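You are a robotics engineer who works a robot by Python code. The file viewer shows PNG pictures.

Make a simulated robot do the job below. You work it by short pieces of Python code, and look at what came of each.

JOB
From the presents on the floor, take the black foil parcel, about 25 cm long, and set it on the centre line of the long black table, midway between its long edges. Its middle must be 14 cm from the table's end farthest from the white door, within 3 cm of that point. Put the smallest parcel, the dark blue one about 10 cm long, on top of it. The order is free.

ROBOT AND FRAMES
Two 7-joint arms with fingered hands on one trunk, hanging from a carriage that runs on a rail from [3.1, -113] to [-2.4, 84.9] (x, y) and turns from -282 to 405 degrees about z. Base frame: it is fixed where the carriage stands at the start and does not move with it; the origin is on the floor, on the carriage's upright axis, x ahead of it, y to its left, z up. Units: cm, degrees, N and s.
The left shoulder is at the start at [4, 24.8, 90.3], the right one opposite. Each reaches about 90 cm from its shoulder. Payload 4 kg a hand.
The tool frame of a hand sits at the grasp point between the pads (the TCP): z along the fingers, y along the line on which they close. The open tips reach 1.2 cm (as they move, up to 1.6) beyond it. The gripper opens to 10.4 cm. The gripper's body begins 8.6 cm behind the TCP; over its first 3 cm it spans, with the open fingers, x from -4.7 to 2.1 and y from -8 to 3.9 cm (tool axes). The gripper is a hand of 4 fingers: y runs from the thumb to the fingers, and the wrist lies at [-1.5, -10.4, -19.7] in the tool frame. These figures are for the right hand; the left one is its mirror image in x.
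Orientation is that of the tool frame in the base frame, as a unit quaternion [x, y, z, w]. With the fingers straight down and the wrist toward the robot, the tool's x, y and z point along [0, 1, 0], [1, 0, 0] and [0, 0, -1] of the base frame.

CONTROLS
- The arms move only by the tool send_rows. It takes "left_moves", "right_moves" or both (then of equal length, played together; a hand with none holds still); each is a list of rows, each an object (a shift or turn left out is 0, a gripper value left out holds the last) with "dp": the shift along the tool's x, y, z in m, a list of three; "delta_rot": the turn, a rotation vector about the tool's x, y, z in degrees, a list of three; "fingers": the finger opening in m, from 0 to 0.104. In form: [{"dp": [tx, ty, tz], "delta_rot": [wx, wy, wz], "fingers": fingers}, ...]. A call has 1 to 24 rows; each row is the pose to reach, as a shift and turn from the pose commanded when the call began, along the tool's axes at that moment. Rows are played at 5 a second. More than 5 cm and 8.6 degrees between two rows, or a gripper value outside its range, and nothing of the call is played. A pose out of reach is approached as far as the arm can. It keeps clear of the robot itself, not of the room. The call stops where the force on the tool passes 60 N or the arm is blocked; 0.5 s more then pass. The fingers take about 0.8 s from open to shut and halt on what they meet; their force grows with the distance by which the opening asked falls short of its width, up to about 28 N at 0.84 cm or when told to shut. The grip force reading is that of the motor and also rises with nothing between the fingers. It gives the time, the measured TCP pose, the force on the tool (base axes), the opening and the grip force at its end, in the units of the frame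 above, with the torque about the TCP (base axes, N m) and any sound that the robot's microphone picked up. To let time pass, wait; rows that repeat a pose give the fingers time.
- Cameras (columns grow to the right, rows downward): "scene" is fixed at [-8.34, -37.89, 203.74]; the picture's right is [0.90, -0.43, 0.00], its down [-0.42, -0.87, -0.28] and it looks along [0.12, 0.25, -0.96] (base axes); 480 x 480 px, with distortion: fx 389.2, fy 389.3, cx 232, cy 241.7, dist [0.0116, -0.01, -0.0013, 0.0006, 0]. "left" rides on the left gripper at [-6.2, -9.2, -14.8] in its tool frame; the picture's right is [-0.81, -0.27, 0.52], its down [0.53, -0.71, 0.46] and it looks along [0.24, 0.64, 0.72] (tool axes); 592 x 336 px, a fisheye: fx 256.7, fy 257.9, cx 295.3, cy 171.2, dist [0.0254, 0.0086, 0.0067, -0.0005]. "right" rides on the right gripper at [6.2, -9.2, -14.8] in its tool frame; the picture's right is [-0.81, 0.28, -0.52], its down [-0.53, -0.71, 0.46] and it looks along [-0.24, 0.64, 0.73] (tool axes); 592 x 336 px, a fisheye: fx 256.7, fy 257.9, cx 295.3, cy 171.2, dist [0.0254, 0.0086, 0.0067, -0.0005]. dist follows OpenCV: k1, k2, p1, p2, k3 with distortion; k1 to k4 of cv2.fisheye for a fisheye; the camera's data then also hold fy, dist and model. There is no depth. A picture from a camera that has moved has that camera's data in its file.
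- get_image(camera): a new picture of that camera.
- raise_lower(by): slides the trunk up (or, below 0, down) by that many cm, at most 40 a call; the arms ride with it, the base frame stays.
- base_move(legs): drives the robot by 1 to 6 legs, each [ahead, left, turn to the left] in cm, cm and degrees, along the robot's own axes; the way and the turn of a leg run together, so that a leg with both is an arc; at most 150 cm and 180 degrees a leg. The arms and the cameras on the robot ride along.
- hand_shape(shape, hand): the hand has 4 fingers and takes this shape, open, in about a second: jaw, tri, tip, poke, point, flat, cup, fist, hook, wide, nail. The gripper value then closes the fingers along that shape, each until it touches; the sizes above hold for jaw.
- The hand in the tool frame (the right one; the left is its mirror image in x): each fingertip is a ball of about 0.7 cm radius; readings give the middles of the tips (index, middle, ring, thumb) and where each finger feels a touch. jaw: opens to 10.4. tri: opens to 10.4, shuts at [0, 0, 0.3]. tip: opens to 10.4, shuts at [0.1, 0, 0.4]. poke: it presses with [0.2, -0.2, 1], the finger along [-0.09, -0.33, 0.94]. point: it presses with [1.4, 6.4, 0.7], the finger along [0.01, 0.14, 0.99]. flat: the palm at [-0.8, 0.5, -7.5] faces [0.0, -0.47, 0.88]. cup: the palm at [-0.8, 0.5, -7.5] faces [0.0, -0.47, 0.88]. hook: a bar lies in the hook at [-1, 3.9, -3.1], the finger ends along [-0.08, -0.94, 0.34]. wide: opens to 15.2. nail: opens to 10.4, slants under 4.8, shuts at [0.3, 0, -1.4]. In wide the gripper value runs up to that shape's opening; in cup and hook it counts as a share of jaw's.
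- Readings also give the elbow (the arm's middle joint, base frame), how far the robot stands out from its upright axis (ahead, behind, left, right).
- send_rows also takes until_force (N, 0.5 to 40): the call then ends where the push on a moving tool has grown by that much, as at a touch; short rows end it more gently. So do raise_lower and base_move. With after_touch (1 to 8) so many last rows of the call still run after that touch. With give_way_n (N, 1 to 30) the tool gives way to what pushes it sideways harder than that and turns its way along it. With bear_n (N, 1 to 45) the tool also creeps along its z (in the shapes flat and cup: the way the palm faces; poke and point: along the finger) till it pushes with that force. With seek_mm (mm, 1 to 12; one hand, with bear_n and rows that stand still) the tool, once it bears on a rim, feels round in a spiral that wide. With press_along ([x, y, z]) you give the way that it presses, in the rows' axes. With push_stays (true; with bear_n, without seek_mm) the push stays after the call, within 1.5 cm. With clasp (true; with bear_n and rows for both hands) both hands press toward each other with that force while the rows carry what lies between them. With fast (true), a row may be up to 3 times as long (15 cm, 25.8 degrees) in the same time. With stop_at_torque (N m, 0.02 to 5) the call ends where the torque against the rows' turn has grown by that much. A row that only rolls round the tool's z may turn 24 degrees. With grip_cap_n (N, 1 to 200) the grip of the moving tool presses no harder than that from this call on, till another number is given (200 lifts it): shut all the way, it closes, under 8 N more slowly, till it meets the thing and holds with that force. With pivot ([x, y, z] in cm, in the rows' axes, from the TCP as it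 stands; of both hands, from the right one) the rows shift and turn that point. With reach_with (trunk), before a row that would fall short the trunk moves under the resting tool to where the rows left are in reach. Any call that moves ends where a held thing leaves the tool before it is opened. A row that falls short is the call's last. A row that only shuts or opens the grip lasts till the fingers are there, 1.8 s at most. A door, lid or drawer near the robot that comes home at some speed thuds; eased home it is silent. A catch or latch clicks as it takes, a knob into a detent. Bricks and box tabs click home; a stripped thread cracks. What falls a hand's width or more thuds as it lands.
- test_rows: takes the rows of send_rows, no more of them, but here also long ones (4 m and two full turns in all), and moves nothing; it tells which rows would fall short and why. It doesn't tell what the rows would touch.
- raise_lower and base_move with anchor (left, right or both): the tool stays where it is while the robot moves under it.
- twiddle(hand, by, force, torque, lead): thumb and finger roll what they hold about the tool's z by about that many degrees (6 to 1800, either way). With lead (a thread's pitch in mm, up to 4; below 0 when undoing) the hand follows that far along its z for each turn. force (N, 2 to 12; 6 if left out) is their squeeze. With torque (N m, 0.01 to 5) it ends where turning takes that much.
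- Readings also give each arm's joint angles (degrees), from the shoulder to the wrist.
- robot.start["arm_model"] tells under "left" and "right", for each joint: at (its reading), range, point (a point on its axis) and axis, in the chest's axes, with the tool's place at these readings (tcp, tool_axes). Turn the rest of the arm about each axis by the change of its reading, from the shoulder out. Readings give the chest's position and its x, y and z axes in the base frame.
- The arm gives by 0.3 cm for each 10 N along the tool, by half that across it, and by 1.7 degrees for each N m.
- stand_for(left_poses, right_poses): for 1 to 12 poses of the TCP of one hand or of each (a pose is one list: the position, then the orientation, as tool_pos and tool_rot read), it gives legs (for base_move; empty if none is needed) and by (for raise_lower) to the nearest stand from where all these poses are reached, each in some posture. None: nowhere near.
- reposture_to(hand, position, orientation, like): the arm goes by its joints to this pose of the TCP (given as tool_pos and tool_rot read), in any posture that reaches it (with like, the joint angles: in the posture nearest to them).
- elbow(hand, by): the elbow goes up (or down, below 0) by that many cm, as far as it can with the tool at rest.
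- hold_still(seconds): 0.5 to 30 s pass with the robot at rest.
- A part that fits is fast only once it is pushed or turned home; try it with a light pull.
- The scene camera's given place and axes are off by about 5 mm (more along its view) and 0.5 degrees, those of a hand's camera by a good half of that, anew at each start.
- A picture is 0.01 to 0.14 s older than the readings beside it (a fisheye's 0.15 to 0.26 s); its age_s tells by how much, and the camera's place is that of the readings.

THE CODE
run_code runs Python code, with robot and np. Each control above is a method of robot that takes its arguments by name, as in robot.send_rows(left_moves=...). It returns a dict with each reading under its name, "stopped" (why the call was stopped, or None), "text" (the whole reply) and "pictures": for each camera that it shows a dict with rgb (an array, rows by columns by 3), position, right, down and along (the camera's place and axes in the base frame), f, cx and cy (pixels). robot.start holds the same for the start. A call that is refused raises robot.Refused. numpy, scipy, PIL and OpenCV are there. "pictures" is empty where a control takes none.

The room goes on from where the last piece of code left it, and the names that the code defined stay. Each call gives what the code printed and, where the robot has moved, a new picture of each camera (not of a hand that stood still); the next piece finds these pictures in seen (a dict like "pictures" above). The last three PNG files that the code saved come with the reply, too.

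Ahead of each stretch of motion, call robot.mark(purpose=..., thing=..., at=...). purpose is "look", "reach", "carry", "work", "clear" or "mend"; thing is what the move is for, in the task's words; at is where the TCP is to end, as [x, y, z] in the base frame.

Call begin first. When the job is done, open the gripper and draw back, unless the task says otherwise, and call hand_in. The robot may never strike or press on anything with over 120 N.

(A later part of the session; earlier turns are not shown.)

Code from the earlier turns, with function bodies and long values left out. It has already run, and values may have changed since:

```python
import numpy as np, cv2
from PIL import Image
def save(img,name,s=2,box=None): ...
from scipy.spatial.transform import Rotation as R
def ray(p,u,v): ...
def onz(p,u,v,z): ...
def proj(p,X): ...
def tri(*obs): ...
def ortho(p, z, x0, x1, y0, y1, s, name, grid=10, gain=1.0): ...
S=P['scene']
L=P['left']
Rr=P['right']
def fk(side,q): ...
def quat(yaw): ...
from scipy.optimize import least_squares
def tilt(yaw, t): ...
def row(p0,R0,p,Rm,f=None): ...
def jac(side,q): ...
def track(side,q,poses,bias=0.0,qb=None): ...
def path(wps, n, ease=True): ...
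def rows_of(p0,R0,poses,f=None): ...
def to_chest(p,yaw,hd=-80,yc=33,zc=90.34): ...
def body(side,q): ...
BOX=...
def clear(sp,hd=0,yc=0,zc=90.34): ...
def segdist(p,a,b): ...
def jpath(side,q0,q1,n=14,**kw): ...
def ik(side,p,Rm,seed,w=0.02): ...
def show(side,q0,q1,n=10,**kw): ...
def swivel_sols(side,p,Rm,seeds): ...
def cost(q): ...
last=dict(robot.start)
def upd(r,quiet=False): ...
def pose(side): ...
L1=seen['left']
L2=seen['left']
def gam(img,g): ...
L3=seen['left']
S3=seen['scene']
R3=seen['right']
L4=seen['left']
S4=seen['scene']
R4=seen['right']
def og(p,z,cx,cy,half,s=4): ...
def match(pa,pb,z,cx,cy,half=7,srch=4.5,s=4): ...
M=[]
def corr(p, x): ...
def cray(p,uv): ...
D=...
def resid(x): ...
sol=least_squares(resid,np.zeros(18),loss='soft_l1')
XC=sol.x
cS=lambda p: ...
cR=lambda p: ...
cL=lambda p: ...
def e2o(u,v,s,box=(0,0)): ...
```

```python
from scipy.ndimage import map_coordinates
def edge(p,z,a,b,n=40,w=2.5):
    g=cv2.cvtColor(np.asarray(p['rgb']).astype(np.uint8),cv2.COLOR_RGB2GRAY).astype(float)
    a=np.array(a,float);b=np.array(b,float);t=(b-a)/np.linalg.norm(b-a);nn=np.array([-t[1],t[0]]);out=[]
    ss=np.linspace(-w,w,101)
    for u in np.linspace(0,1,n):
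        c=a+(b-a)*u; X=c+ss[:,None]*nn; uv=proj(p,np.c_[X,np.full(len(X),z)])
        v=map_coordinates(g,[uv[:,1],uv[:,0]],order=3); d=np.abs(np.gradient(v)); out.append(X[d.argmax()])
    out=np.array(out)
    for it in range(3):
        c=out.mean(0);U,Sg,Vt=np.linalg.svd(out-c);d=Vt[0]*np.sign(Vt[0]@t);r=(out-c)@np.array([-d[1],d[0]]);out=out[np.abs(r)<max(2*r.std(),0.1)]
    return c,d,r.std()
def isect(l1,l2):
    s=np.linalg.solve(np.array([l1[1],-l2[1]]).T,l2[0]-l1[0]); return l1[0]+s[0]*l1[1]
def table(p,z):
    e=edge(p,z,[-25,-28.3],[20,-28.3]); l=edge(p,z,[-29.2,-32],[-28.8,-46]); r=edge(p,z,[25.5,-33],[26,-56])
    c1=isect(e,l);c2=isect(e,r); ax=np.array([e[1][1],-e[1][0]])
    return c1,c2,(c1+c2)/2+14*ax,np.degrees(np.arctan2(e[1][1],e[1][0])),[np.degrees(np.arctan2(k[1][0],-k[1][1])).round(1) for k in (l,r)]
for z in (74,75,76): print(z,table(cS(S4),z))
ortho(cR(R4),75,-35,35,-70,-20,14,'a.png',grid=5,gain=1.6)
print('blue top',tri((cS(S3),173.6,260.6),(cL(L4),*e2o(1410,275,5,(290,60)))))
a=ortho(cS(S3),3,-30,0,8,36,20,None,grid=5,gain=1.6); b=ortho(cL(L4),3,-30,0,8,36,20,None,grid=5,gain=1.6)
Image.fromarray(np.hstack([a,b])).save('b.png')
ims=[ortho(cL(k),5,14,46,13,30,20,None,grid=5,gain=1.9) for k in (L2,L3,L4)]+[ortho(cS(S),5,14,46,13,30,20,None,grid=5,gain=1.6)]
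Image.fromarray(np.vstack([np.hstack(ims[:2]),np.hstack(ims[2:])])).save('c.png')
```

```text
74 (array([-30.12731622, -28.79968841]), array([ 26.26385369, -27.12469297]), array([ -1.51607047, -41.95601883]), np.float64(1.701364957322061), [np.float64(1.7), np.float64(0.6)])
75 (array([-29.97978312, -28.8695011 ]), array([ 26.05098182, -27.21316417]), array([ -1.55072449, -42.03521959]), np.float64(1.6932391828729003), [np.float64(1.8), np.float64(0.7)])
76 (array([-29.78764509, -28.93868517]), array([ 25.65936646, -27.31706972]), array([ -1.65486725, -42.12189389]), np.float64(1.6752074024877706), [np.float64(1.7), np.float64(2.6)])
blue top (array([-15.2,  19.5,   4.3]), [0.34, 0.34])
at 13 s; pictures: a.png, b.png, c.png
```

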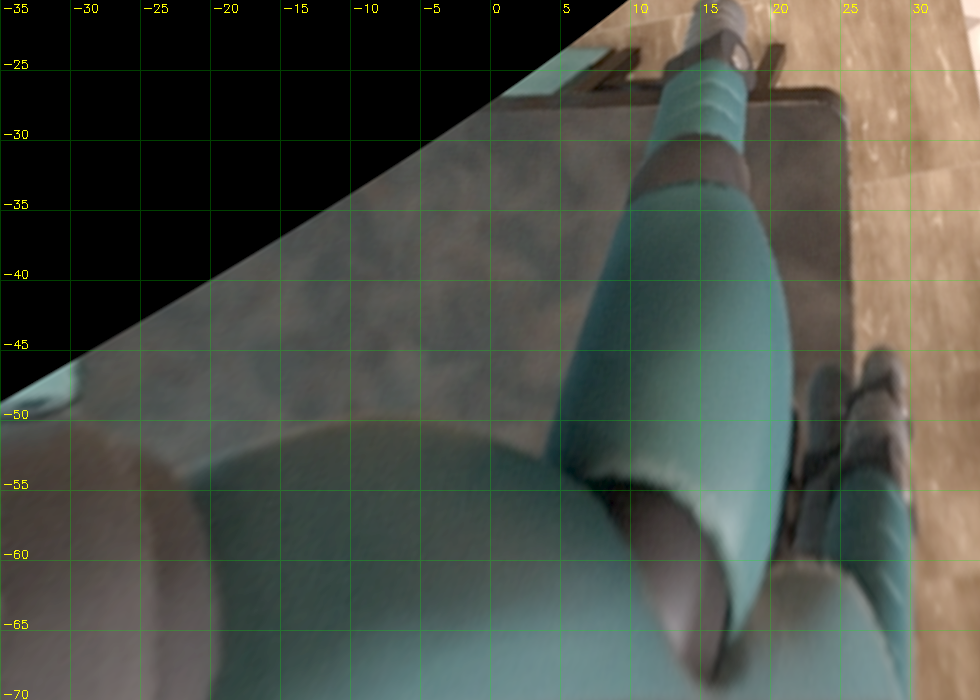

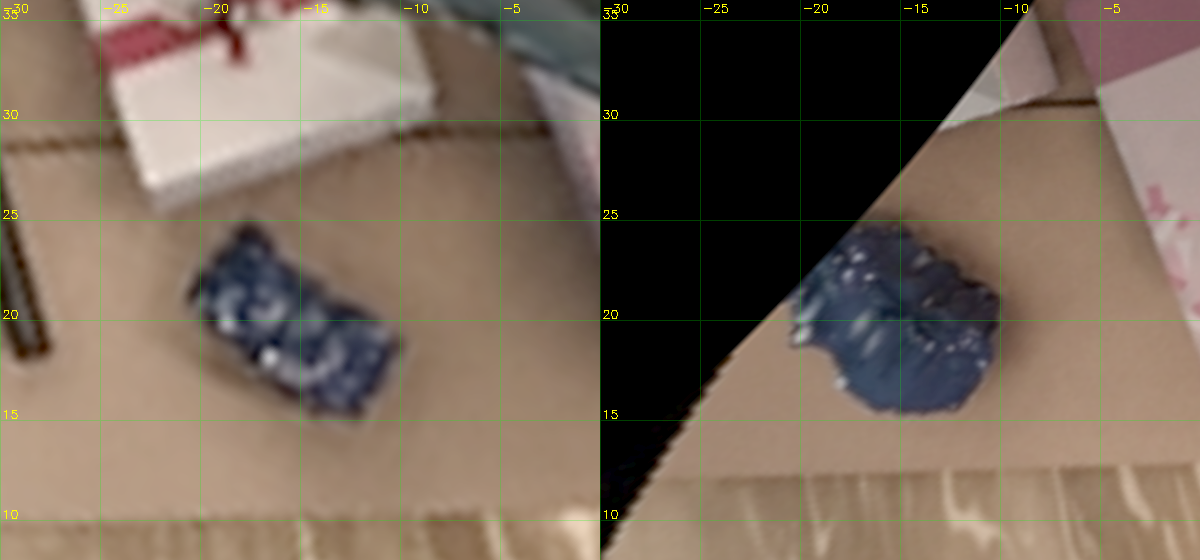

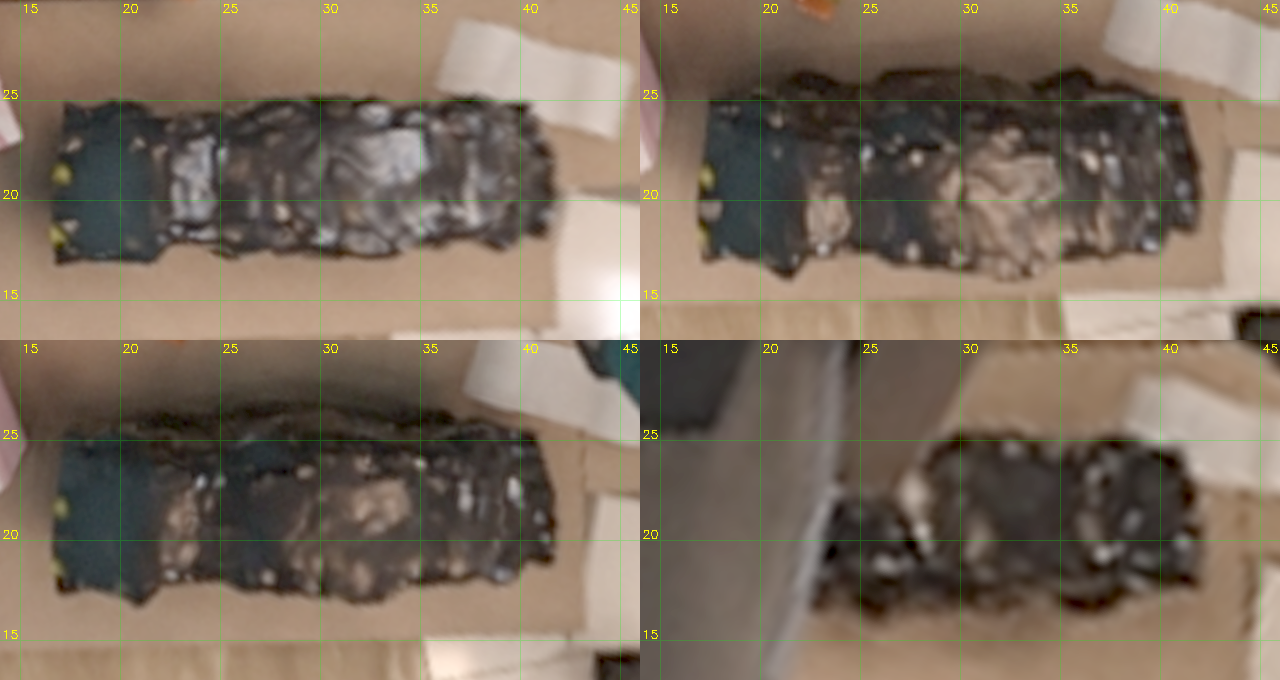

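```python
def chest():
    return np.array(last['chest position'],float),R.from_matrix(np.array(last['chest axes']).T)
BOX['black']=([-31,-250,68],[26,-27,76]); BOX['frames']=([-80,0,0],[-38,100,55])
def sim(side,pl,dz=0,every=2,q0=None,c=None,Rc=None):
    c0,Rc0=chest(); c=(c0 if c is None else np.array(c,float))+[0,0,dz]; Rc=Rc0 if Rc is None else Rc
    hd=Rc.as_euler('zyx',degrees=True)[0]
    o=track(side,last[side+'_joint angles'] if q0 is None else q0,[(Rc.inv().apply(p_-c),Rc.inv()*R_) for p_,R_ in pl])
    for i,((q_,e,n),(p_,_)) in enumerate(zip(o,pl)):
        if (len(pl)-1-i)%every==0:
            cl=clear(body(side,q_)[0],hd=hd,yc=c[1],zc=c[2])
            print('   ',p_.round(1),q_.round(0),(Rc.apply(e)+c).round(0),round(n,2),round(cl[0],1),cl[1])
    return o[-1][0]
dz=np.array([0,0,-2.6])
pR,RR=pose('right'); pL,RL=pose('left')
plR=path([(pR+dz,RR),([12,-12,80],quat(-80)),([1,-5,58],quat(-98)),([-10,9,32],quat(-118)),([-15.2,19.8,13],tilt(-128,3)),],24)
q1=sim('right',plR,-2.6)
q2=sim('right',path([plR[-1],([-15.2,19.8,2.6],tilt(-128,3))],5),-2.6,1,q1)
plL=path([(pL+dz,RL),([29.2,21.3,15],tilt(-88.3,0))],12)
q1=sim('left',plL,-2.6,4)
q2=sim('left',path([plL[-1],([29.2,21.3,3.8],tilt(-88.3,0))],5),-2.6,1,q1)
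print(robot.test_rows(right_moves=rows_of(pR+dz,RR,plR))['text'])
```

```text
[ 20.  -17.1  89.2] [ 101.   16.  -72.   83. -117.   99. -115.] [-17.  -6.  95.] 0.0 11.7 black
    [ 14.5 -13.6  83.3] [  96.   26.  -73.  103. -118.  103. -102.] [-23.  -7.  92.] 0.0 8.3 black
    [  9.9 -10.7  76.6] [  90.   34.  -76.  118. -122.  105.  -90.] [-27.  -7.  89.] 0.0 8.2 black
    [ 5.9 -8.4 69. ] [  83.   39.  -82.  127. -128.  106.  -79.] [-30.  -6.  85.] 0.0 10.1 black
    [ 2.4 -6.1 61.1] [  76.   43.  -89.  132. -138.  106.  -69.] [-32.  -5.  81.] 0.0 13.1 black
    [-1.  -3.1 53.6] [  68.   45.  -98.  134. -149.  106.  -58.] [-34.  -4.  78.] 0.0 15.4 wall
    [-4.3  0.7 46.4] [  59.   45. -105.  133. -159.  105.  -48.] [-34.  -2.  74.] 0.0 13.7 frames
    [-7.4  4.9 39.2] [  56.   42. -117.  127. -164.  103.  -34.] [-33.  -1.  72.] 0.02 11.6 frames
    [-10.    9.1  31.9] [  52.   34. -127.  118. -164.   99.  -18.] [-30.  -0.  69.] 0.01 10.3 frames
    [-12.3  13.2  24.4] [  46.   28. -133.  105. -164.   93.   -7.] [-28.   2.  66.] 0.01 8.9 frames
    [-14.3  17.5  17. ] [  37.   21. -135.   89. -164.   85.   -0.] [-25.   6.  62.] 0.01 8.1 frames
    [-15.2  19.8  13. ] [  31.   17. -135.   79. -164.   81.    3.] [-25.   9.  60.] 0.0 8.2 frames
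    [-15.2  19.8  10.9] [  28.   15. -135.   73. -164.   77.    2.] [-24.  11.  59.] 0.0 8.6 frames
    [-15.2  19.8   8.8] [  26.   13. -135.   66. -164.   74.    1.] [-23.  12.  58.] 0.0 9.2 frames
    [-15.2  19.8   6.8] [  23.   10. -135.   58. -163.   70.    1.] [-22.  14.  57.] 0.0 9.9 frames
    [-15.2  19.8   4.7] [  19.    7. -135.   48. -163.   65.   -1.] [-21.  17.  57.] 0.0 10.9 frames
    [-15.2  19.8   2.6] [  15.    3. -134.   36. -162.   59.   -2.] [-20.  20.  56.] 0.0 12.2 frames
    [30.6 28.9 26.5] [-51.   8.   3. 113.  26. -27. -27.] [19. 67. 65.] 0.0 13.9 leg
    [29.8 24.6 20. ] [-39.   9.  -2.  97.  27. -23. -29.] [22. 62. 61.] 0.0 12.3 leg
    [29.2 21.3 15. ] [-29.  10.  -8.  83.  30. -18. -32.] [24. 57. 58.] 0.0 12.1 leg
    [29.2 21.3 12.8] [-25.  12. -11.  76.  33. -14. -33.] [25. 56. 58.] 0.0 12.1 leg
    [29.2 21.3 10.5] [-22.  13. -15.  69.  37.  -9. -33.] [26. 54. 57.] 0.0 12.1 leg
    [29.2 21.3  8.3] [-17.  15. -22.  61.  42.  -4. -33.] [28. 52. 57.] 0.0 12.1 leg
    [29.2 21.3  6. ] [-10.  17. -32.  51.  47.   3. -29.] [30. 49. 56.] 0.0 12.0 wood
    [29.2 21.3  3.8] [ -2.  17. -47.  39.  49.  11. -20.] [31. 45. 56.] 0.0 11.5 wood
every row is in reach
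right fingertips at the last pose, as now bent (base frame): [[-18.2, 14.9, 15.1], [-19.6, 15.9, 15.0], [-21.0, 16.9, 15.4], [-11.5, 24.5, 15.8]]
at 13 s; pictures: scene
```

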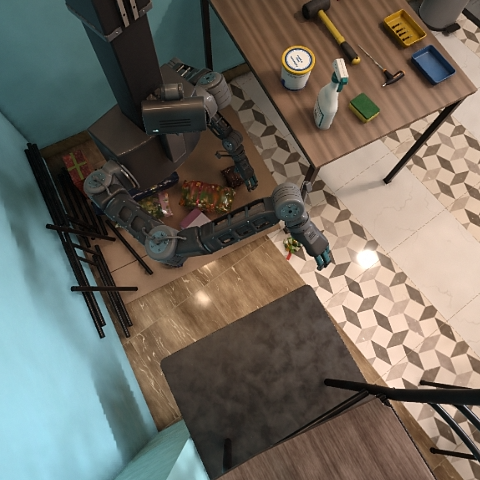

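```python
robot.mark(purpose='reach',thing='dark blue parcel (right hand) and black foil parcel (left hand)',at=[-15.2,19.8,12])
r=upd(robot.raise_lower(by=-2.5),True); print(r['stopped'],last['chest position'],last['trunk travel left (down, up)'])
pR,RR=pose('right'); pL,RL=pose('left')
plR=path([(pR,RR),([12,-12,80],quat(-85)),([1,-5,58],quat(-108)),([-10,10,32],quat(-125)),([-15.2,19.8,12],tilt(-128,2)),],24)
plL=path([(pL,RL),([29.2,21.3,14],tilt(-88.3,0))],24)
rr=rows_of(pR,RR,plR,list(np.interp(range(24),[0,12,20,23],[0.104,0.104,0.088,0.088]))); rl=rows_of(pL,RL,plL)
t=robot.test_rows(left_moves=rl,right_moves=rr); print(t['text']); assert 'fall short' not in t['text']
r=upd(robot.send_rows(left_moves=rl,right_moves=rr))
```

```text
None [-1.09, 38.02, 88.13] [-0.1, 76.2]
every row is in reach
left fingertips at the last pose, as now bent (base frame): [[28.8, 15.5, 13.7], [30.5, 15.4, 13.6], [32.2, 15.4, 14.0], [29.0, 27.2, 13.8]]
right fingertips at the last pose, as now bent (base frame): [[-18.2, 14.9, 11.4], [-19.6, 15.8, 11.3], [-21.0, 16.9, 11.7], [-11.5, 24.5, 12.0]]
t: 19.8
left_tool_pos: [29.22, 21.22, 14.03]
left_tool_rot: [1.0, 0.014, 0.002, 0.0]
left_contact_force: [0.7, -1.1, -0.1]
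left_moment: [-0.01, 0.01, 0.0]
left_width: 10.36
left_grasp_force: 0.1
left_shape: jaw
left_fingertips: [[-0.54, 5.83, 0.29], [1.11, 5.88, 0.42], [2.79, 6.0, 0.0], [-0.03, -5.9, 0.15]]
left_joint angles: [-26.5, 14.0, -12.8, 79.8, 25.0, -15.0, -22.1]
left_elbow: [26.16, 56.53, 58.27]
right_tool_pos: [-14.94, 19.7, 11.75]
right_tool_rot: [0.945, -0.326, 0.006, -0.015]
right_contact_force: [0.5, 1.3, 0.0]
right_moment: [0.01, -0.01, 0.02]
right_width: 8.89
right_grasp_force: 0.2
right_shape: jaw
right_fingertips: [[0.68, 5.11, 0.33], [-1.15, 5.06, 0.44], [-2.66, 5.25, 0.04], [0.0, -5.02, 0.37]]
right_joint angles: [28.9, 15.1, -135.4, 74.3, -163.5, 79.5, 2.3]
right_elbow: [-23.55, 10.66, 59.04]
left joints allow a turn about the tool's z of: [20.0, -20.0]
right joints allow a turn about the tool's z of: [300.0, -10.0]
trunk travel left (down, up): [-0.1, 76.2]
robot x, y, heading: [-1.26, 38.11, -68.5]
stands out: [34.6, 15.4, 38.6, 39.4]
chest position: [-1.17, 37.95, 87.97]
chest axes: [[0.3654, -0.9309, 0.0], [0.9309, 0.3654, 0.0], [0.0, 0.0, 1.0]]
at 20 s; pictures: scene, right, left
```

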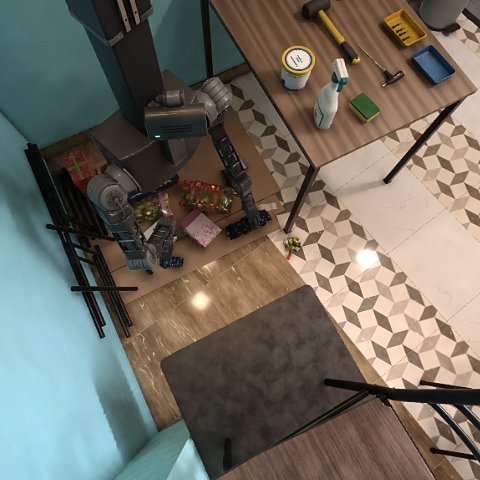

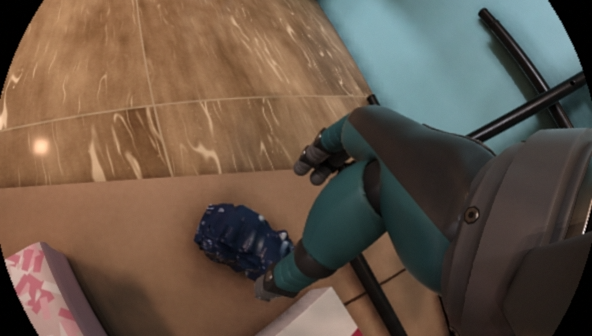

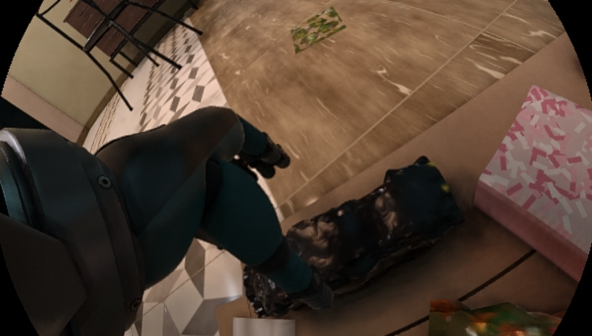

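```python
L5=seen['left']; S5=seen['scene']; R5=seen['right']
print(L5['position'],R5['position'])
save(gam(L5['rgb'],2.0),'a.png',5,(230,140,480,330))
save(gam(R5['rgb'],1.8),'b.png',8,(180,185,320,305))
ims=[ortho(cL(L5),z,14,46,13,30,20,None,grid=5,gain=2) for z in (4.5,7)]
i2=[ortho(cR(R5),z,-31,1,11,29,20,None,grid=5,gain=1.8) for z in (2,4.5)]
Image.fromarray(np.vstack([np.hstack(ims),np.hstack(i2)])).save('c.png')
```

```text
[22.85 30.31 28.81] [-4.81 22.91 26.86]
at 20 s; pictures: a.png, b.png, c.png
```

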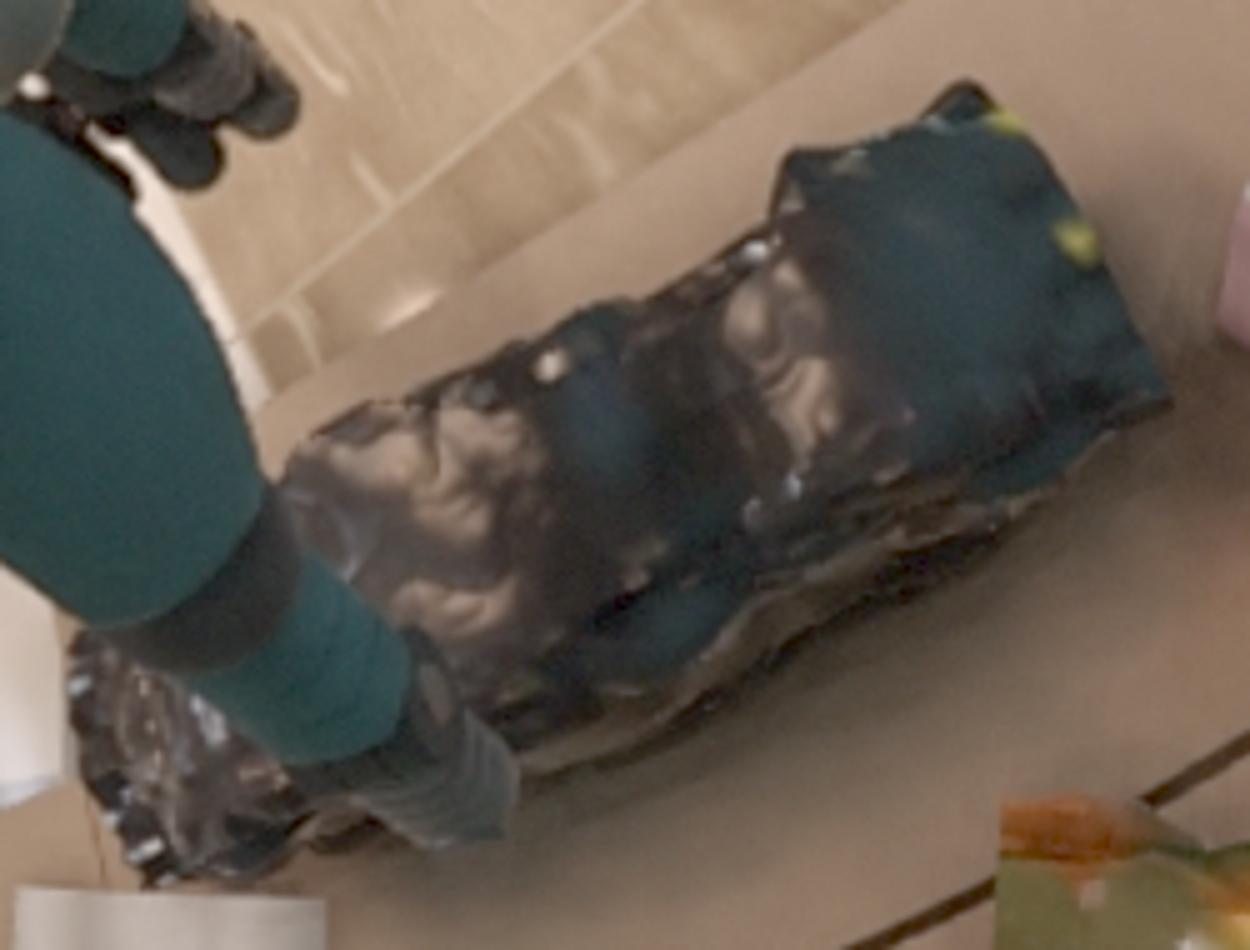

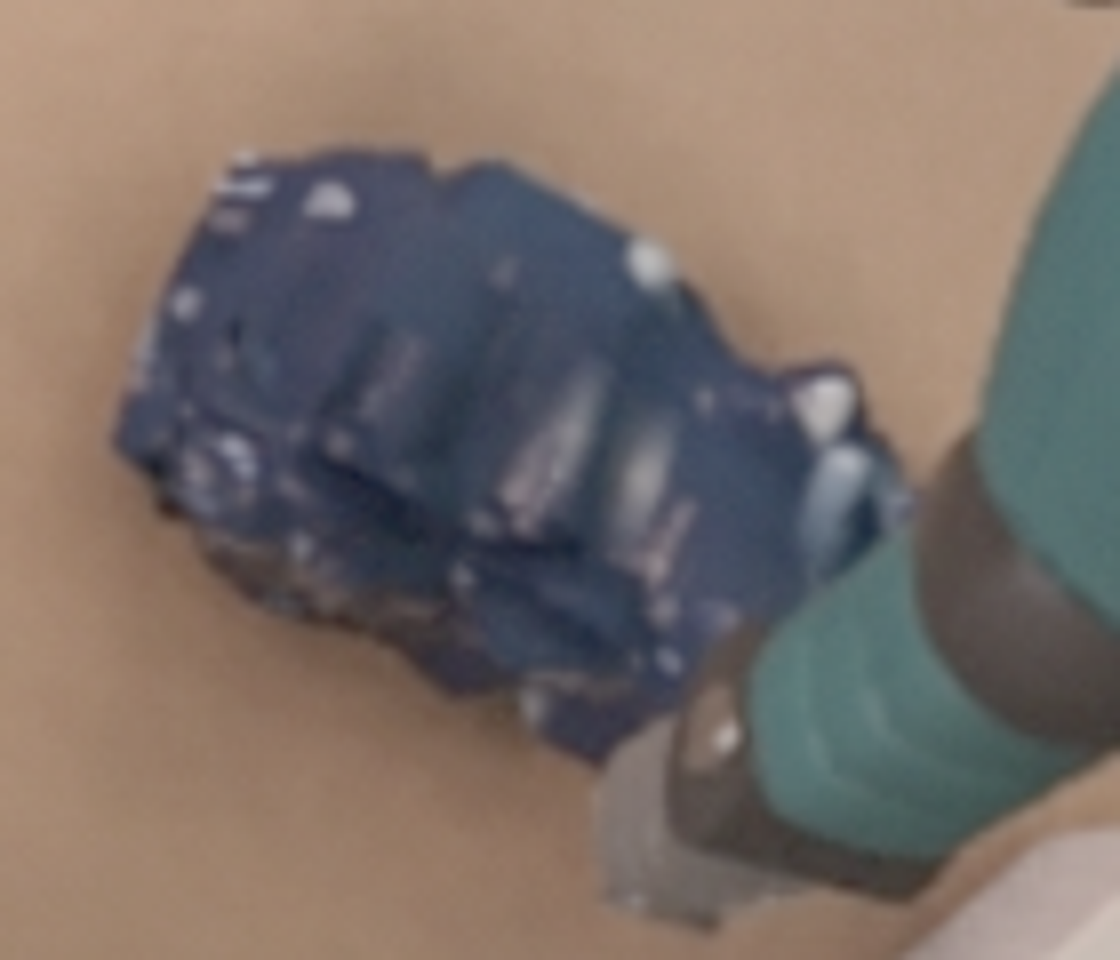

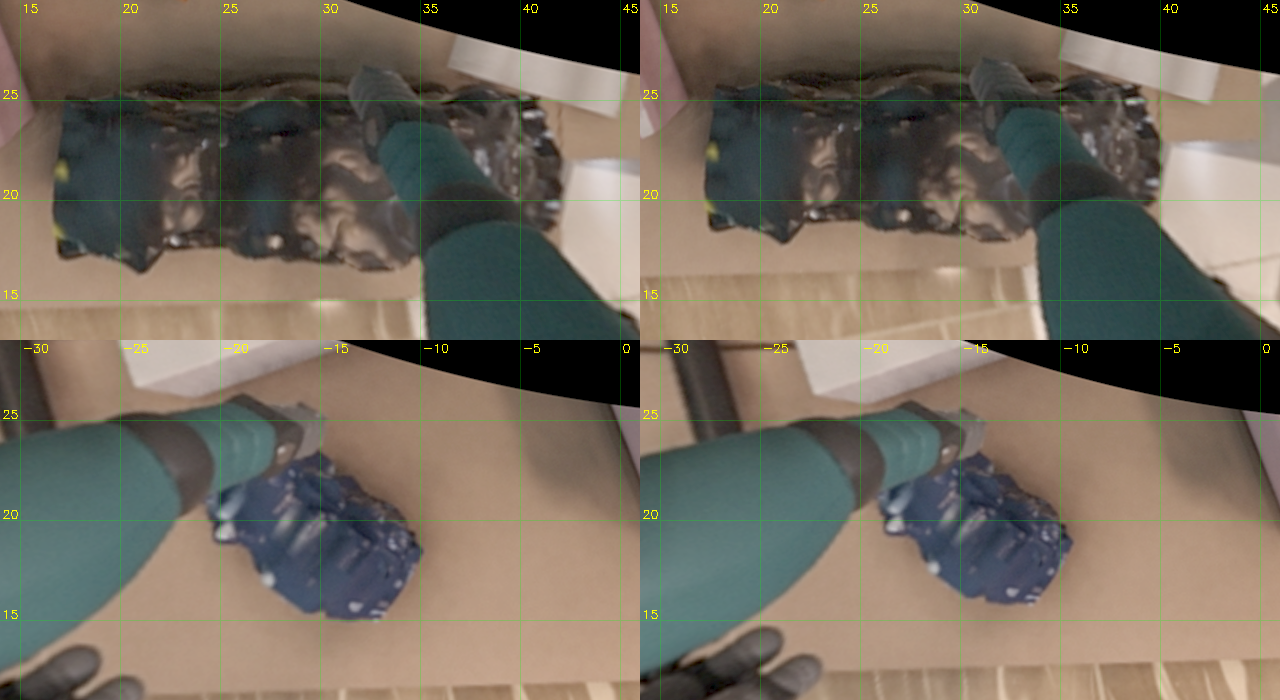

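```python
print(tri((cL(L5),*e2o(1078,243,5,(230,140))),(cL(L2),*e2o(798,798,7,(300,130))),(cL(L3),*e2o(950,312,7,(335,105)))))
print(tri((cL(L5),*e2o(1172,403,5,(230,140))),(cL(L2),*e2o(683,888,7,(300,130))),(cL(L3),*e2o(945,438,7,(335,105)))))
print(tri((cL(L5),*e2o(790,152,5,(230,140))),(cL(L2),*e2o(820,553,7,(300,130))),(cL(L3),*e2o(805,155,7,(335,105)))))
robot.mark(purpose='reach',thing='black foil parcel (left hand) and dark blue parcel (right hand)',at=[29.1,21.3,3.4])
pR,RR=pose('right'); pL,RL=pose('left')
plR=path([(pR,RR),([-15.0,19.6,2.5],tilt(-130,2))],8)
plL=path([(pL,RL),([29.1,21.3,3.4],tilt(-88.3,0))],8)
rr=rows_of(pR,RR,plR); rl=rows_of(pL,RL,plL)
t=robot.test_rows(left_moves=rl,right_moves=rr); print(t['text']); assert 'fall short' not in t['text']
r=upd(robot.send_rows(left_moves=rl,right_moves=rr))
assert r['stopped'] is None and np.linalg.norm(r['left_contact_force'])<5 and np.linalg.norm(r['right_contact_force'])<5
r=upd(robot.send_rows(left_moves=[{'fingers':0.0}]*2,right_moves=[{'fingers':0.0}]*2,grip_cap_n=15))
```

```text
(array([17.2, 21.4,  4.9]), [0.28, 0.11, 0.23])
(array([17.3, 24.9,  4.7]), [0.26, 0.13, 0.16])
(array([21.2, 17.1,  6.1]), [0.22, 0.06, 0.22])
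every row is in reach
left fingertips at the last pose, as now bent (base frame): [[28.6, 15.5, 3.1], [30.3, 15.5, 3.0], [32.0, 15.4, 3.4], [28.9, 27.2, 3.2]]
right fingertips at the last pose, as now bent (base frame): [[-18.0, 15.5, 2.1], [-19.3, 16.6, 2.1], [-20.6, 17.5, 2.5], [-11.9, 23.7, 2.5]]
t: 21.9
left_tool_pos: [29.18, 21.34, 3.37]
left_tool_rot: [1.0, 0.014, 0.002, 0.0]
left_contact_force: [0.5, -0.5, 0.0]
left_moment: [-0.01, -0.01, -0.01]
left_width: 10.36
left_grasp_force: 0.0
left_shape: jaw
left_fingertips: [[-0.61, 5.94, 0.27], [1.11, 5.88, 0.42], [2.79, 6.0, 0.0], [-0.03, -5.9, 0.15]]
left_joint angles: [-2.1, 14.7, -42.6, 36.0, 35.9, 11.1, -10.6]
left_elbow: [29.7, 44.58, 56.22]
right_tool_pos: [-15.23, 19.85, 2.82]
right_tool_rot: [0.94, -0.34, 0.006, -0.019]
right_contact_force: [0.0, -0.1, 0.6]
right_moment: [0.01, 0.04, -0.01]
right_width: 8.89
right_grasp_force: 0.1
right_shape: jaw
right_fingertips: [[0.68, 5.11, 0.33], [-1.15, 5.06, 0.44], [-2.66, 5.25, 0.04], [0.0, -5.02, 0.37]]
right_joint angles: [14.1, 1.8, -133.5, 34.4, -161.1, 59.6, -2.3]
right_elbow: [-19.69, 20.28, 55.84]
left joints allow a turn about the tool's z of: [40.0, -50.0]
right joints allow a turn about the tool's z of: [60.0, -10.0]
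trunk travel left (down, up): [-0.1, 76.2]
robot x, y, heading: [-1.26, 38.11, -68.5]
stands out: [34.4, 9.4, 38.6, 31.9]
chest position: [-1.14, 37.96, 87.97]
chest axes: [[0.3654, -0.9309, 0.0], [0.9309, 0.3654, 0.0002], [-0.0002, -0.0001, 1.0]]
t: 24.0
left_tool_pos: [29.05, 21.4, 3.37]
left_tool_rot: [1.0, 0.013, 0.001, -0.001]
left_contact_force: [-0.1, -0.2, -0.3]
left_mean force: [0.02, -0.08, 0.27]
left_moment: [0.02, 0.04, -0.06]
left_width: 7.91
left_grasp_force: 15.0
left_shape: jaw
left_fingertips: [[-0.62, 4.69, 0.4], [1.07, 4.61, 0.44], [2.78, 4.61, 0.01], [0.0, -4.43, 0.28]]
left_touch: [[-0.72, 4.2, -1.29], [1.12, 4.07, 0.34], [2.83, 4.08, -0.02], [-0.04, -3.86, 0.35]]
left_joint angles: [-2.1, 14.8, -42.7, 36.1, 35.9, 11.0, -10.5]
left_elbow: [29.71, 44.62, 55.95]
right_tool_pos: [-15.25, 19.84, 2.85]
right_tool_rot: [0.94, -0.34, 0.006, -0.019]
right_contact_force: [-0.4, -0.3, 0.7]
right_mean force: [-0.01, -0.13, 0.11]
right_moment: [0.02, 0.01, -0.02]
right_width: 4.43
right_grasp_force: 15.3
right_shape: jaw
right_fingertips: [[0.67, 2.79, 0.4], [-1.16, 2.97, 0.42], [-2.78, 2.88, 0.08], [0.1, -3.16, 0.33]]
right_touch: [[0.62, 2.35, 0.37], [-1.08, 2.41, 0.37], [-2.81, 2.45, 0.16], [0.15, -2.69, 0.31]]
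right_joint angles: [14.1, 1.9, -133.6, 34.5, -161.1, 59.7, -2.2]
right_elbow: [-19.69, 20.28, 55.84]
left joints allow a turn about the tool's z of: [40.0, -50.0]
right joints allow a turn about the tool's z of: [60.0, -10.0]
trunk travel left (down, up): [-0.1, 76.2]
robot x, y, heading: [-1.26, 38.12, -68.5]
stands out: [34.1, 9.4, 38.6, 31.9]
chest position: [-1.16, 37.96, 87.97]
chest axes: [[0.3654, -0.9309, 0.0], [0.9309, 0.3654, 0.0], [0.0, 0.0, 1.0]]
at 24 s; pictures: scene, right, left
```

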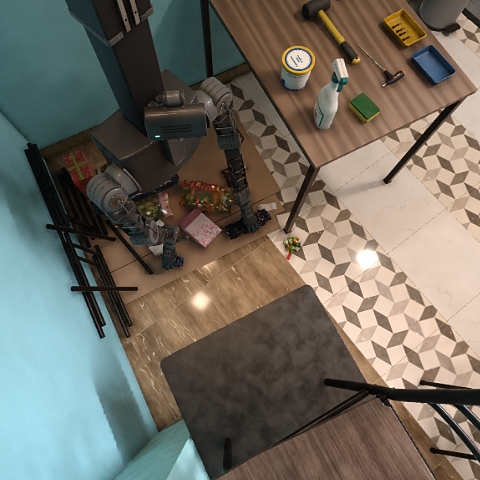

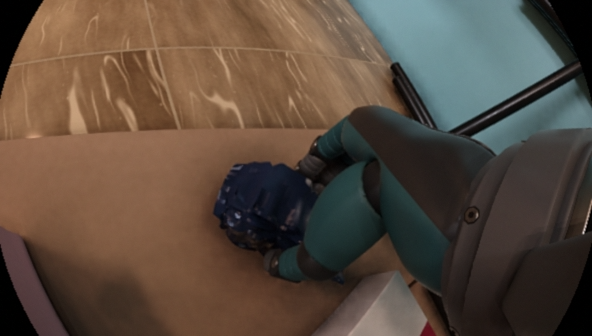

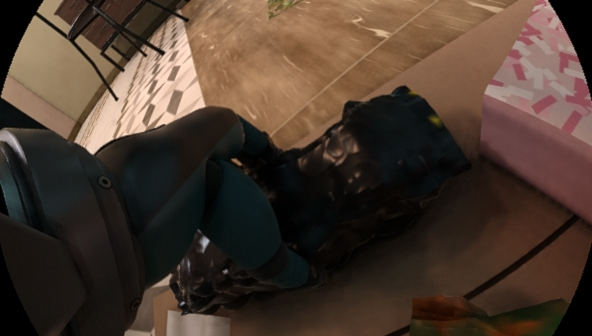

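```python
L6=seen['left']; S6=seen['scene']; R6=seen['right']; G={s:pose(s) for s in('left','right')}
robot.mark(purpose='carry',thing='black foil parcel (left hand) and dark blue parcel (right hand)',at=[29.1,21.4,43.4])
r=upd(robot.raise_lower(by=40))
```

```text
t: 27.0
left_tool_pos: [29.03, 21.45, 22.34]
left_tool_rot: [1.0, 0.014, -0.001, 0.001]
left_contact_force: [0.4, 0.1, -1.4]
left_moment: [0.02, 0.05, 0.0]
left_width: 7.9
left_grasp_force: 15.1
left_shape: jaw
left_fingertips: [[-0.43, 4.64, 0.46], [1.07, 4.61, 0.44], [2.71, 4.62, -0.1], [0.0, -4.43, 0.28]]
left_touch: [[-0.77, 4.14, -1.25], [1.06, 4.12, 0.44], [2.66, 4.15, -0.03], [-0.08, -3.91, 0.21]]
left_joint angles: [-4.7, 16.2, -40.2, 41.4, 38.9, 8.8, -15.2]
left_elbow: [29.93, 46.29, 74.37]
right_tool_pos: [-15.31, 19.88, 21.69]
right_tool_rot: [0.94, -0.34, 0.006, -0.019]
right_contact_force: [-0.1, -0.3, 0.6]
right_moment: [-0.02, -0.02, -0.01]
right_width: 1.84
right_grasp_force: 14.8
right_shape: jaw
right_fingertips: [[0.51, 0.86, 0.03], [-1.07, 1.5, 0.15], [-2.68, 2.36, -0.03], [0.11, -0.34, -0.2]]
right_joint angles: [16.1, 3.9, -133.4, 40.2, -161.7, 62.4, -1.4]
right_elbow: [-20.31, 18.75, 74.34]
trunk travel left (down, up): [-18.5, 57.8]
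robot x, y, heading: [-1.26, 38.11, -68.5]
stands out: [33.9, 9.4, 39.5, 33.0]
chest position: [-1.11, 37.98, 106.11]
chest axes: [[0.3655, -0.9308, -0.0004], [0.9308, 0.3655, 0.0], [0.0002, -0.0004, 1.0]]
heard: thud
stopped: the held thing left the tool; the commanded pose is now the measured one
at 27 s; pictures: scene, right, left
```

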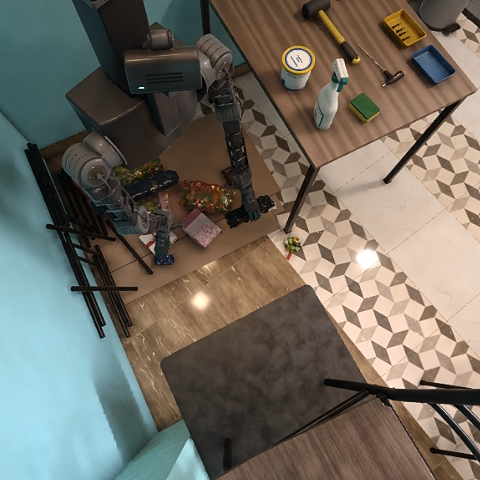

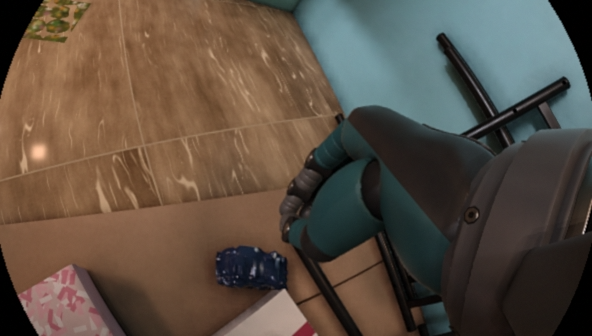

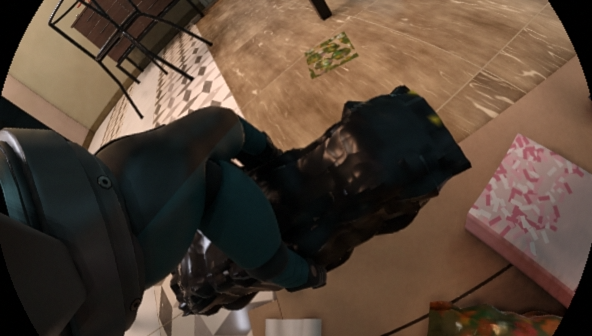

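```python
L7=seen['left']; S7=seen['scene']; R7=seen['right']
print(R7['position'],R6['position'])
R7=robot.get_image(camera='right')['pictures']['right']
save(gam(R7['rgb'],1.9),'a.png',9,(200,225,330,330))
save(gam(R6['rgb'],2.0),'b.png',7,(195,125,365,305))
ims=[ortho(cR(R7),2,-31,1,11,35,20,None,grid=5,gain=1.8),ortho(cR(R5),2,-31,1,11,35,20,None,grid=5,gain=1.8)]
i2=[ortho(cS(S7),2,-31,1,11,35,20,None,grid=5,gain=1.5),ortho(cS(S3),2,-31,1,11,35,20,None,grid=5,gain=1.5)]
Image.fromarray(np.vstack([np.hstack(ims),np.hstack(i2)])).save('c.png')
```

```text
[-4.82 22.48 36.91] [-4.92 22.51 17.9 ]
at 28 s; pictures: a.png, b.png, c.png
```

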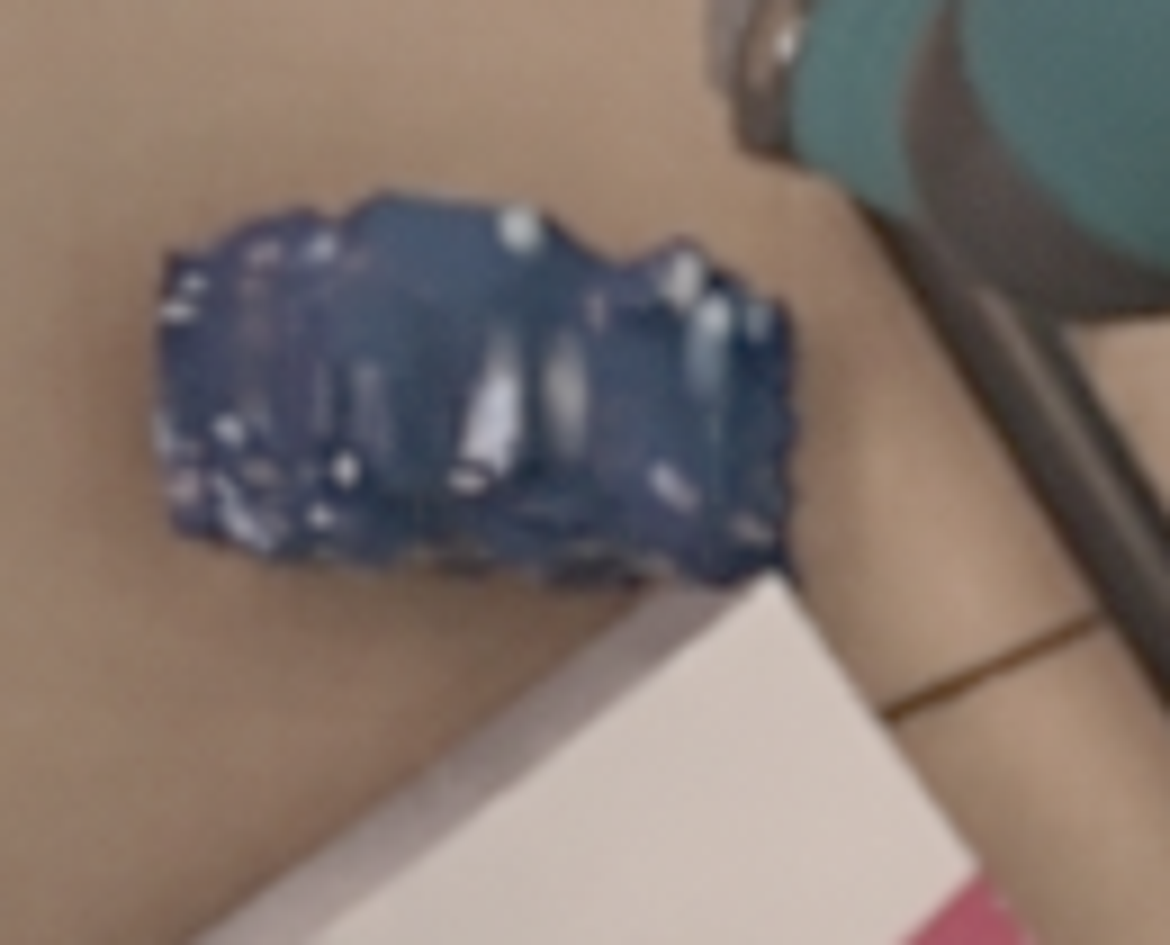

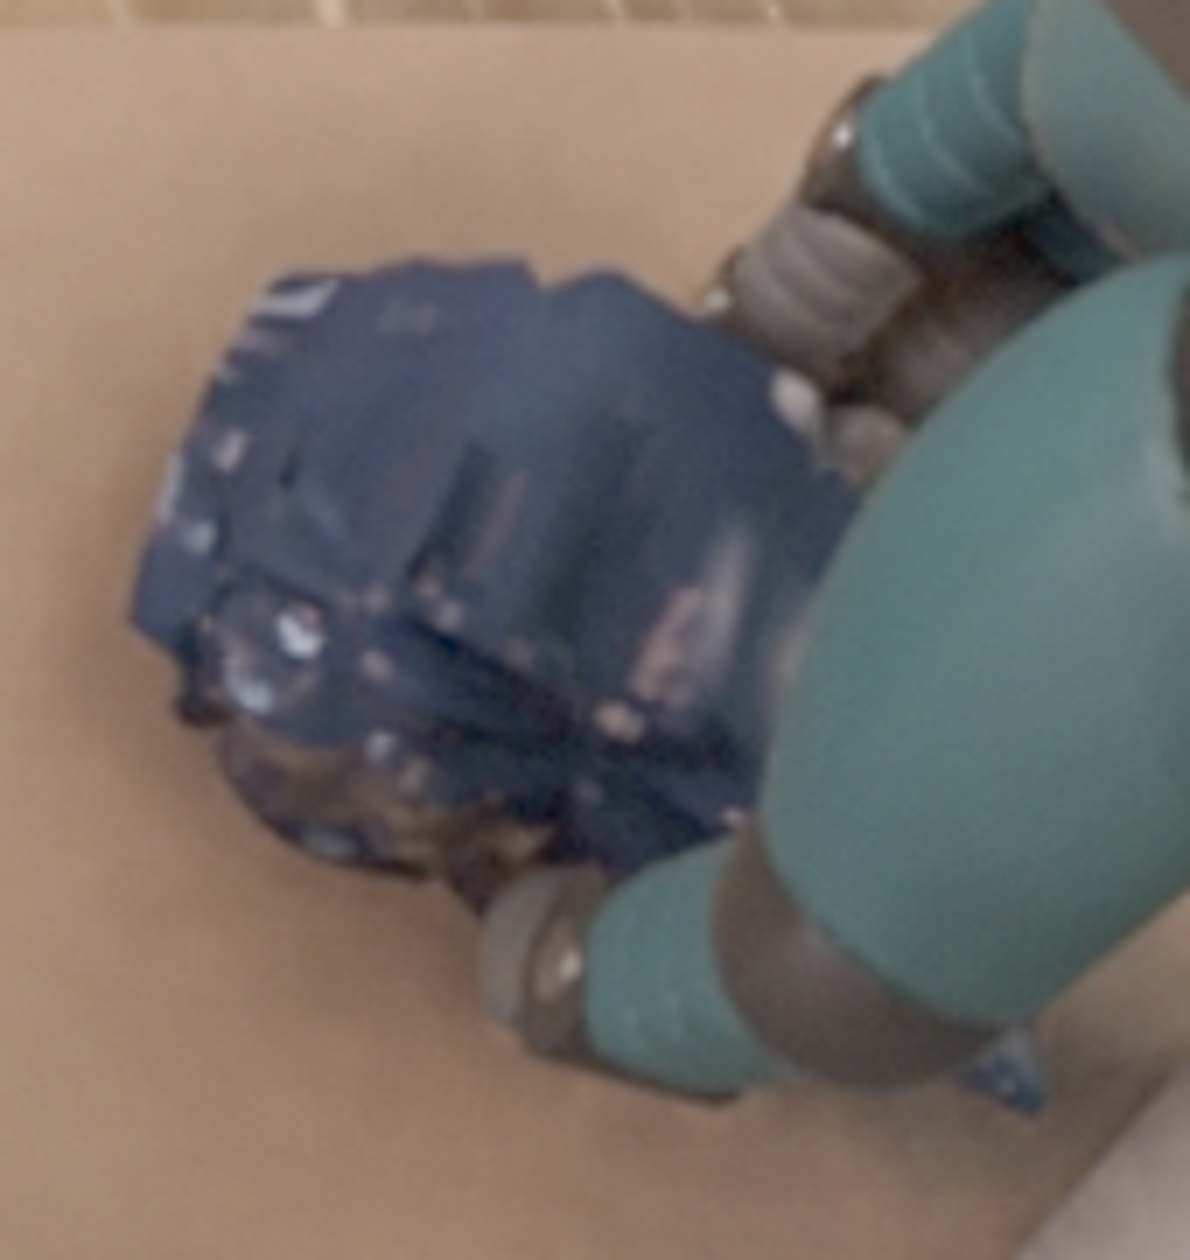

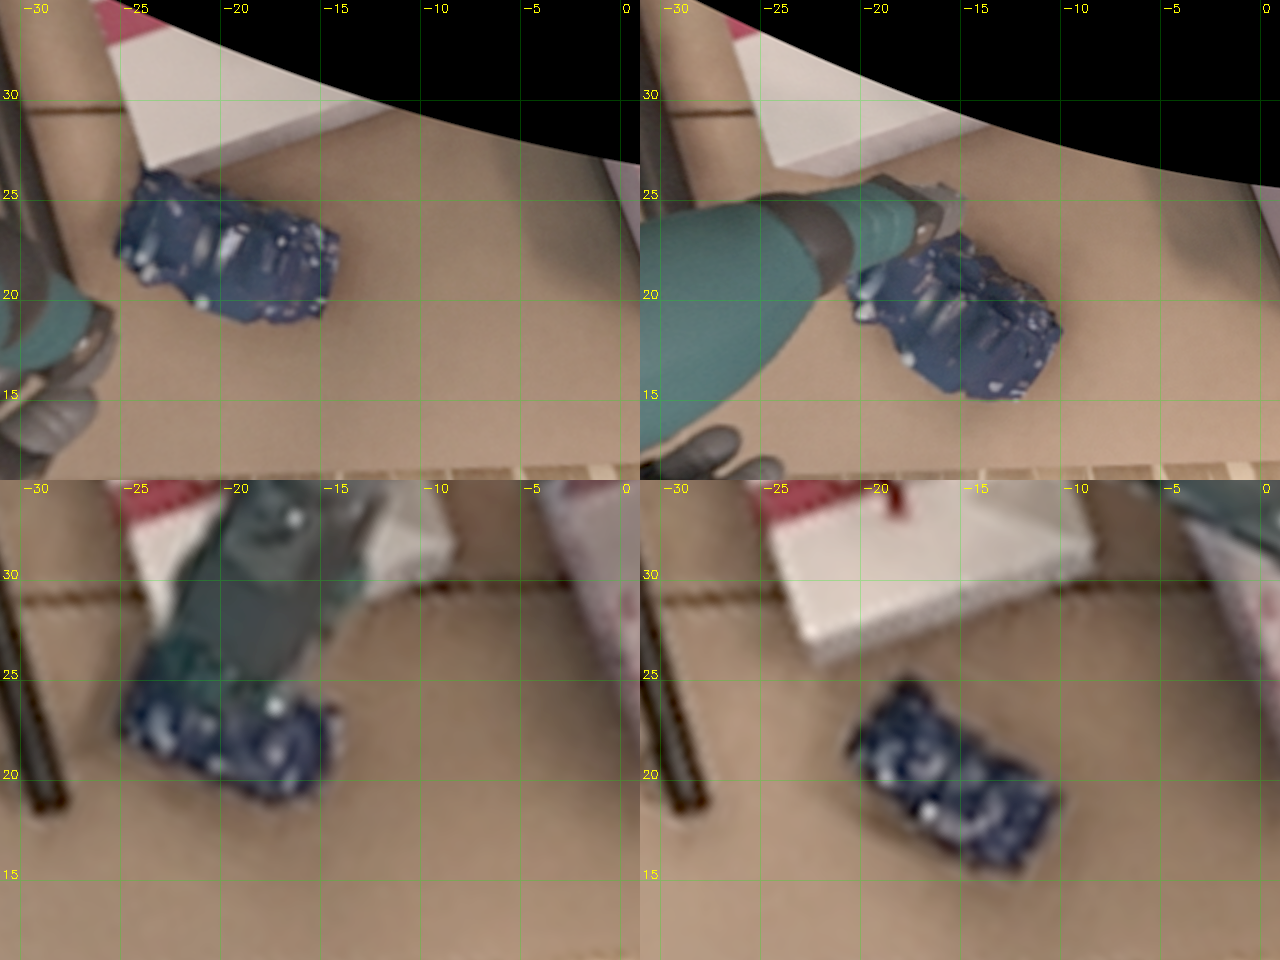

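```python
f5=lambda u,v:(cR(R5),*e2o(u,v,8,(180,185))); f6=lambda u,v:(cR(R6),*e2o(u,v,7,(195,125))); f7=lambda u,v:(cR(R7),*e2o(u,v,9,(200,225))); f4=lambda u,v:(cL(L4),*e2o(u,v,5,(290,60)))
print('nose corner',tri(f5(113,443),f6(130,617)))
print('notch',tri(f5(437,178),f6(543,292)))
print('spot',tri(f5(235,330),f6(290,470)))
print('wheel',tri(f5(285,603),f6(325,845)))
print('box top corner',tri((cR(R5),330.3,286.5),f7(773,568),(cS(S3),*proj(cS(S3),[-22.7,27.2,2])[0])))
print('card corner',tri((cL(L2),*e2o(465,38,7,(300,130))),(cL(L3),*e2o(128,158,7,(335,105))),f4(92,733)))
print('tile/card',tri((cL(L2),*e2o(640,185,7,(300,130))),(cL(L3),*e2o(366,142,7,(335,105))),f4(258,663)))
# thumb outline in the tool's plane x=0
def toolplane(p,tp,Rm,x,name=None,s=40):
    ys=np.arange(-10,8,1/s);zs=np.arange(-10,4,1/s);Y,Z=np.meshgrid(ys,zs)
    W=Rm.apply(np.stack([np.full_like(Y,x),Y,Z],-1).reshape(-1,3)).reshape(*Y.shape,3)+tp
    uv=proj(p,W).astype(np.float32); im=gam(cv2.remap(np.asarray(p['rgb']).astype(np.uint8),uv[...,0],uv[...,1],cv2.INTER_CUBIC),1.5)
    for y in range(-10,8): cv2.line(im,(int((y+10)*s),0),(int((y+10)*s),im.shape[0]),(0,140,0),1); cv2.putText(im,str(y),(int((y+10)*s)+2,12),0,0.4,(255,255,0),1)
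    for z in range(-10,4): cv2.line(im,(0,int((z+10)*s)),(im.shape[1],int((z+10)*s)),(0,140,0),1); cv2.putText(im,str(z),(2,int((z+10)*s)-2),0,0.4,(255,255,0),1)
    return im
Image.fromarray(np.hstack([toolplane(cR(R5),np.array([-14.94,19.7,11.75]),R.from_quat([0.945,-0.326,0.006,-0.015]),0),toolplane(cR(R6),*G['right'],0)])).save('a.png')
Image.fromarray(np.hstack([ortho(cR(R7),z,-29,-9,15,33,35,None,grid=1,gain=1.8) for z in (1,3.5)])).save('b.png')
save(gam(S7['rgb'],1.5),'c.png',14,(135,220,205,280))
```

```text
nose corner (array([-9.8, 18.5,  2.4]), [0.03, 0.03])
notch (array([-14.1,  16.1,   3.9]), [0.05, 0.05])
spot (array([-11.4,  17.5,   3.1]), [0.01, 0.01])
wheel (array([-12.4,  20.4,  -1.1]), [0.03, 0.03])
box top corner (array([-22.5,  26.4,   4.2]), [0.04, 0.15, 0.15])
card corner (array([45.3, 12.7,  0.6]), [0.09, 0.35, 0.32])
tile/card (array([36.5, 12.2,  0.3]), [0.2, 0.37, 0.25])
at 28 s; pictures: a.png, b.png, c.png
```

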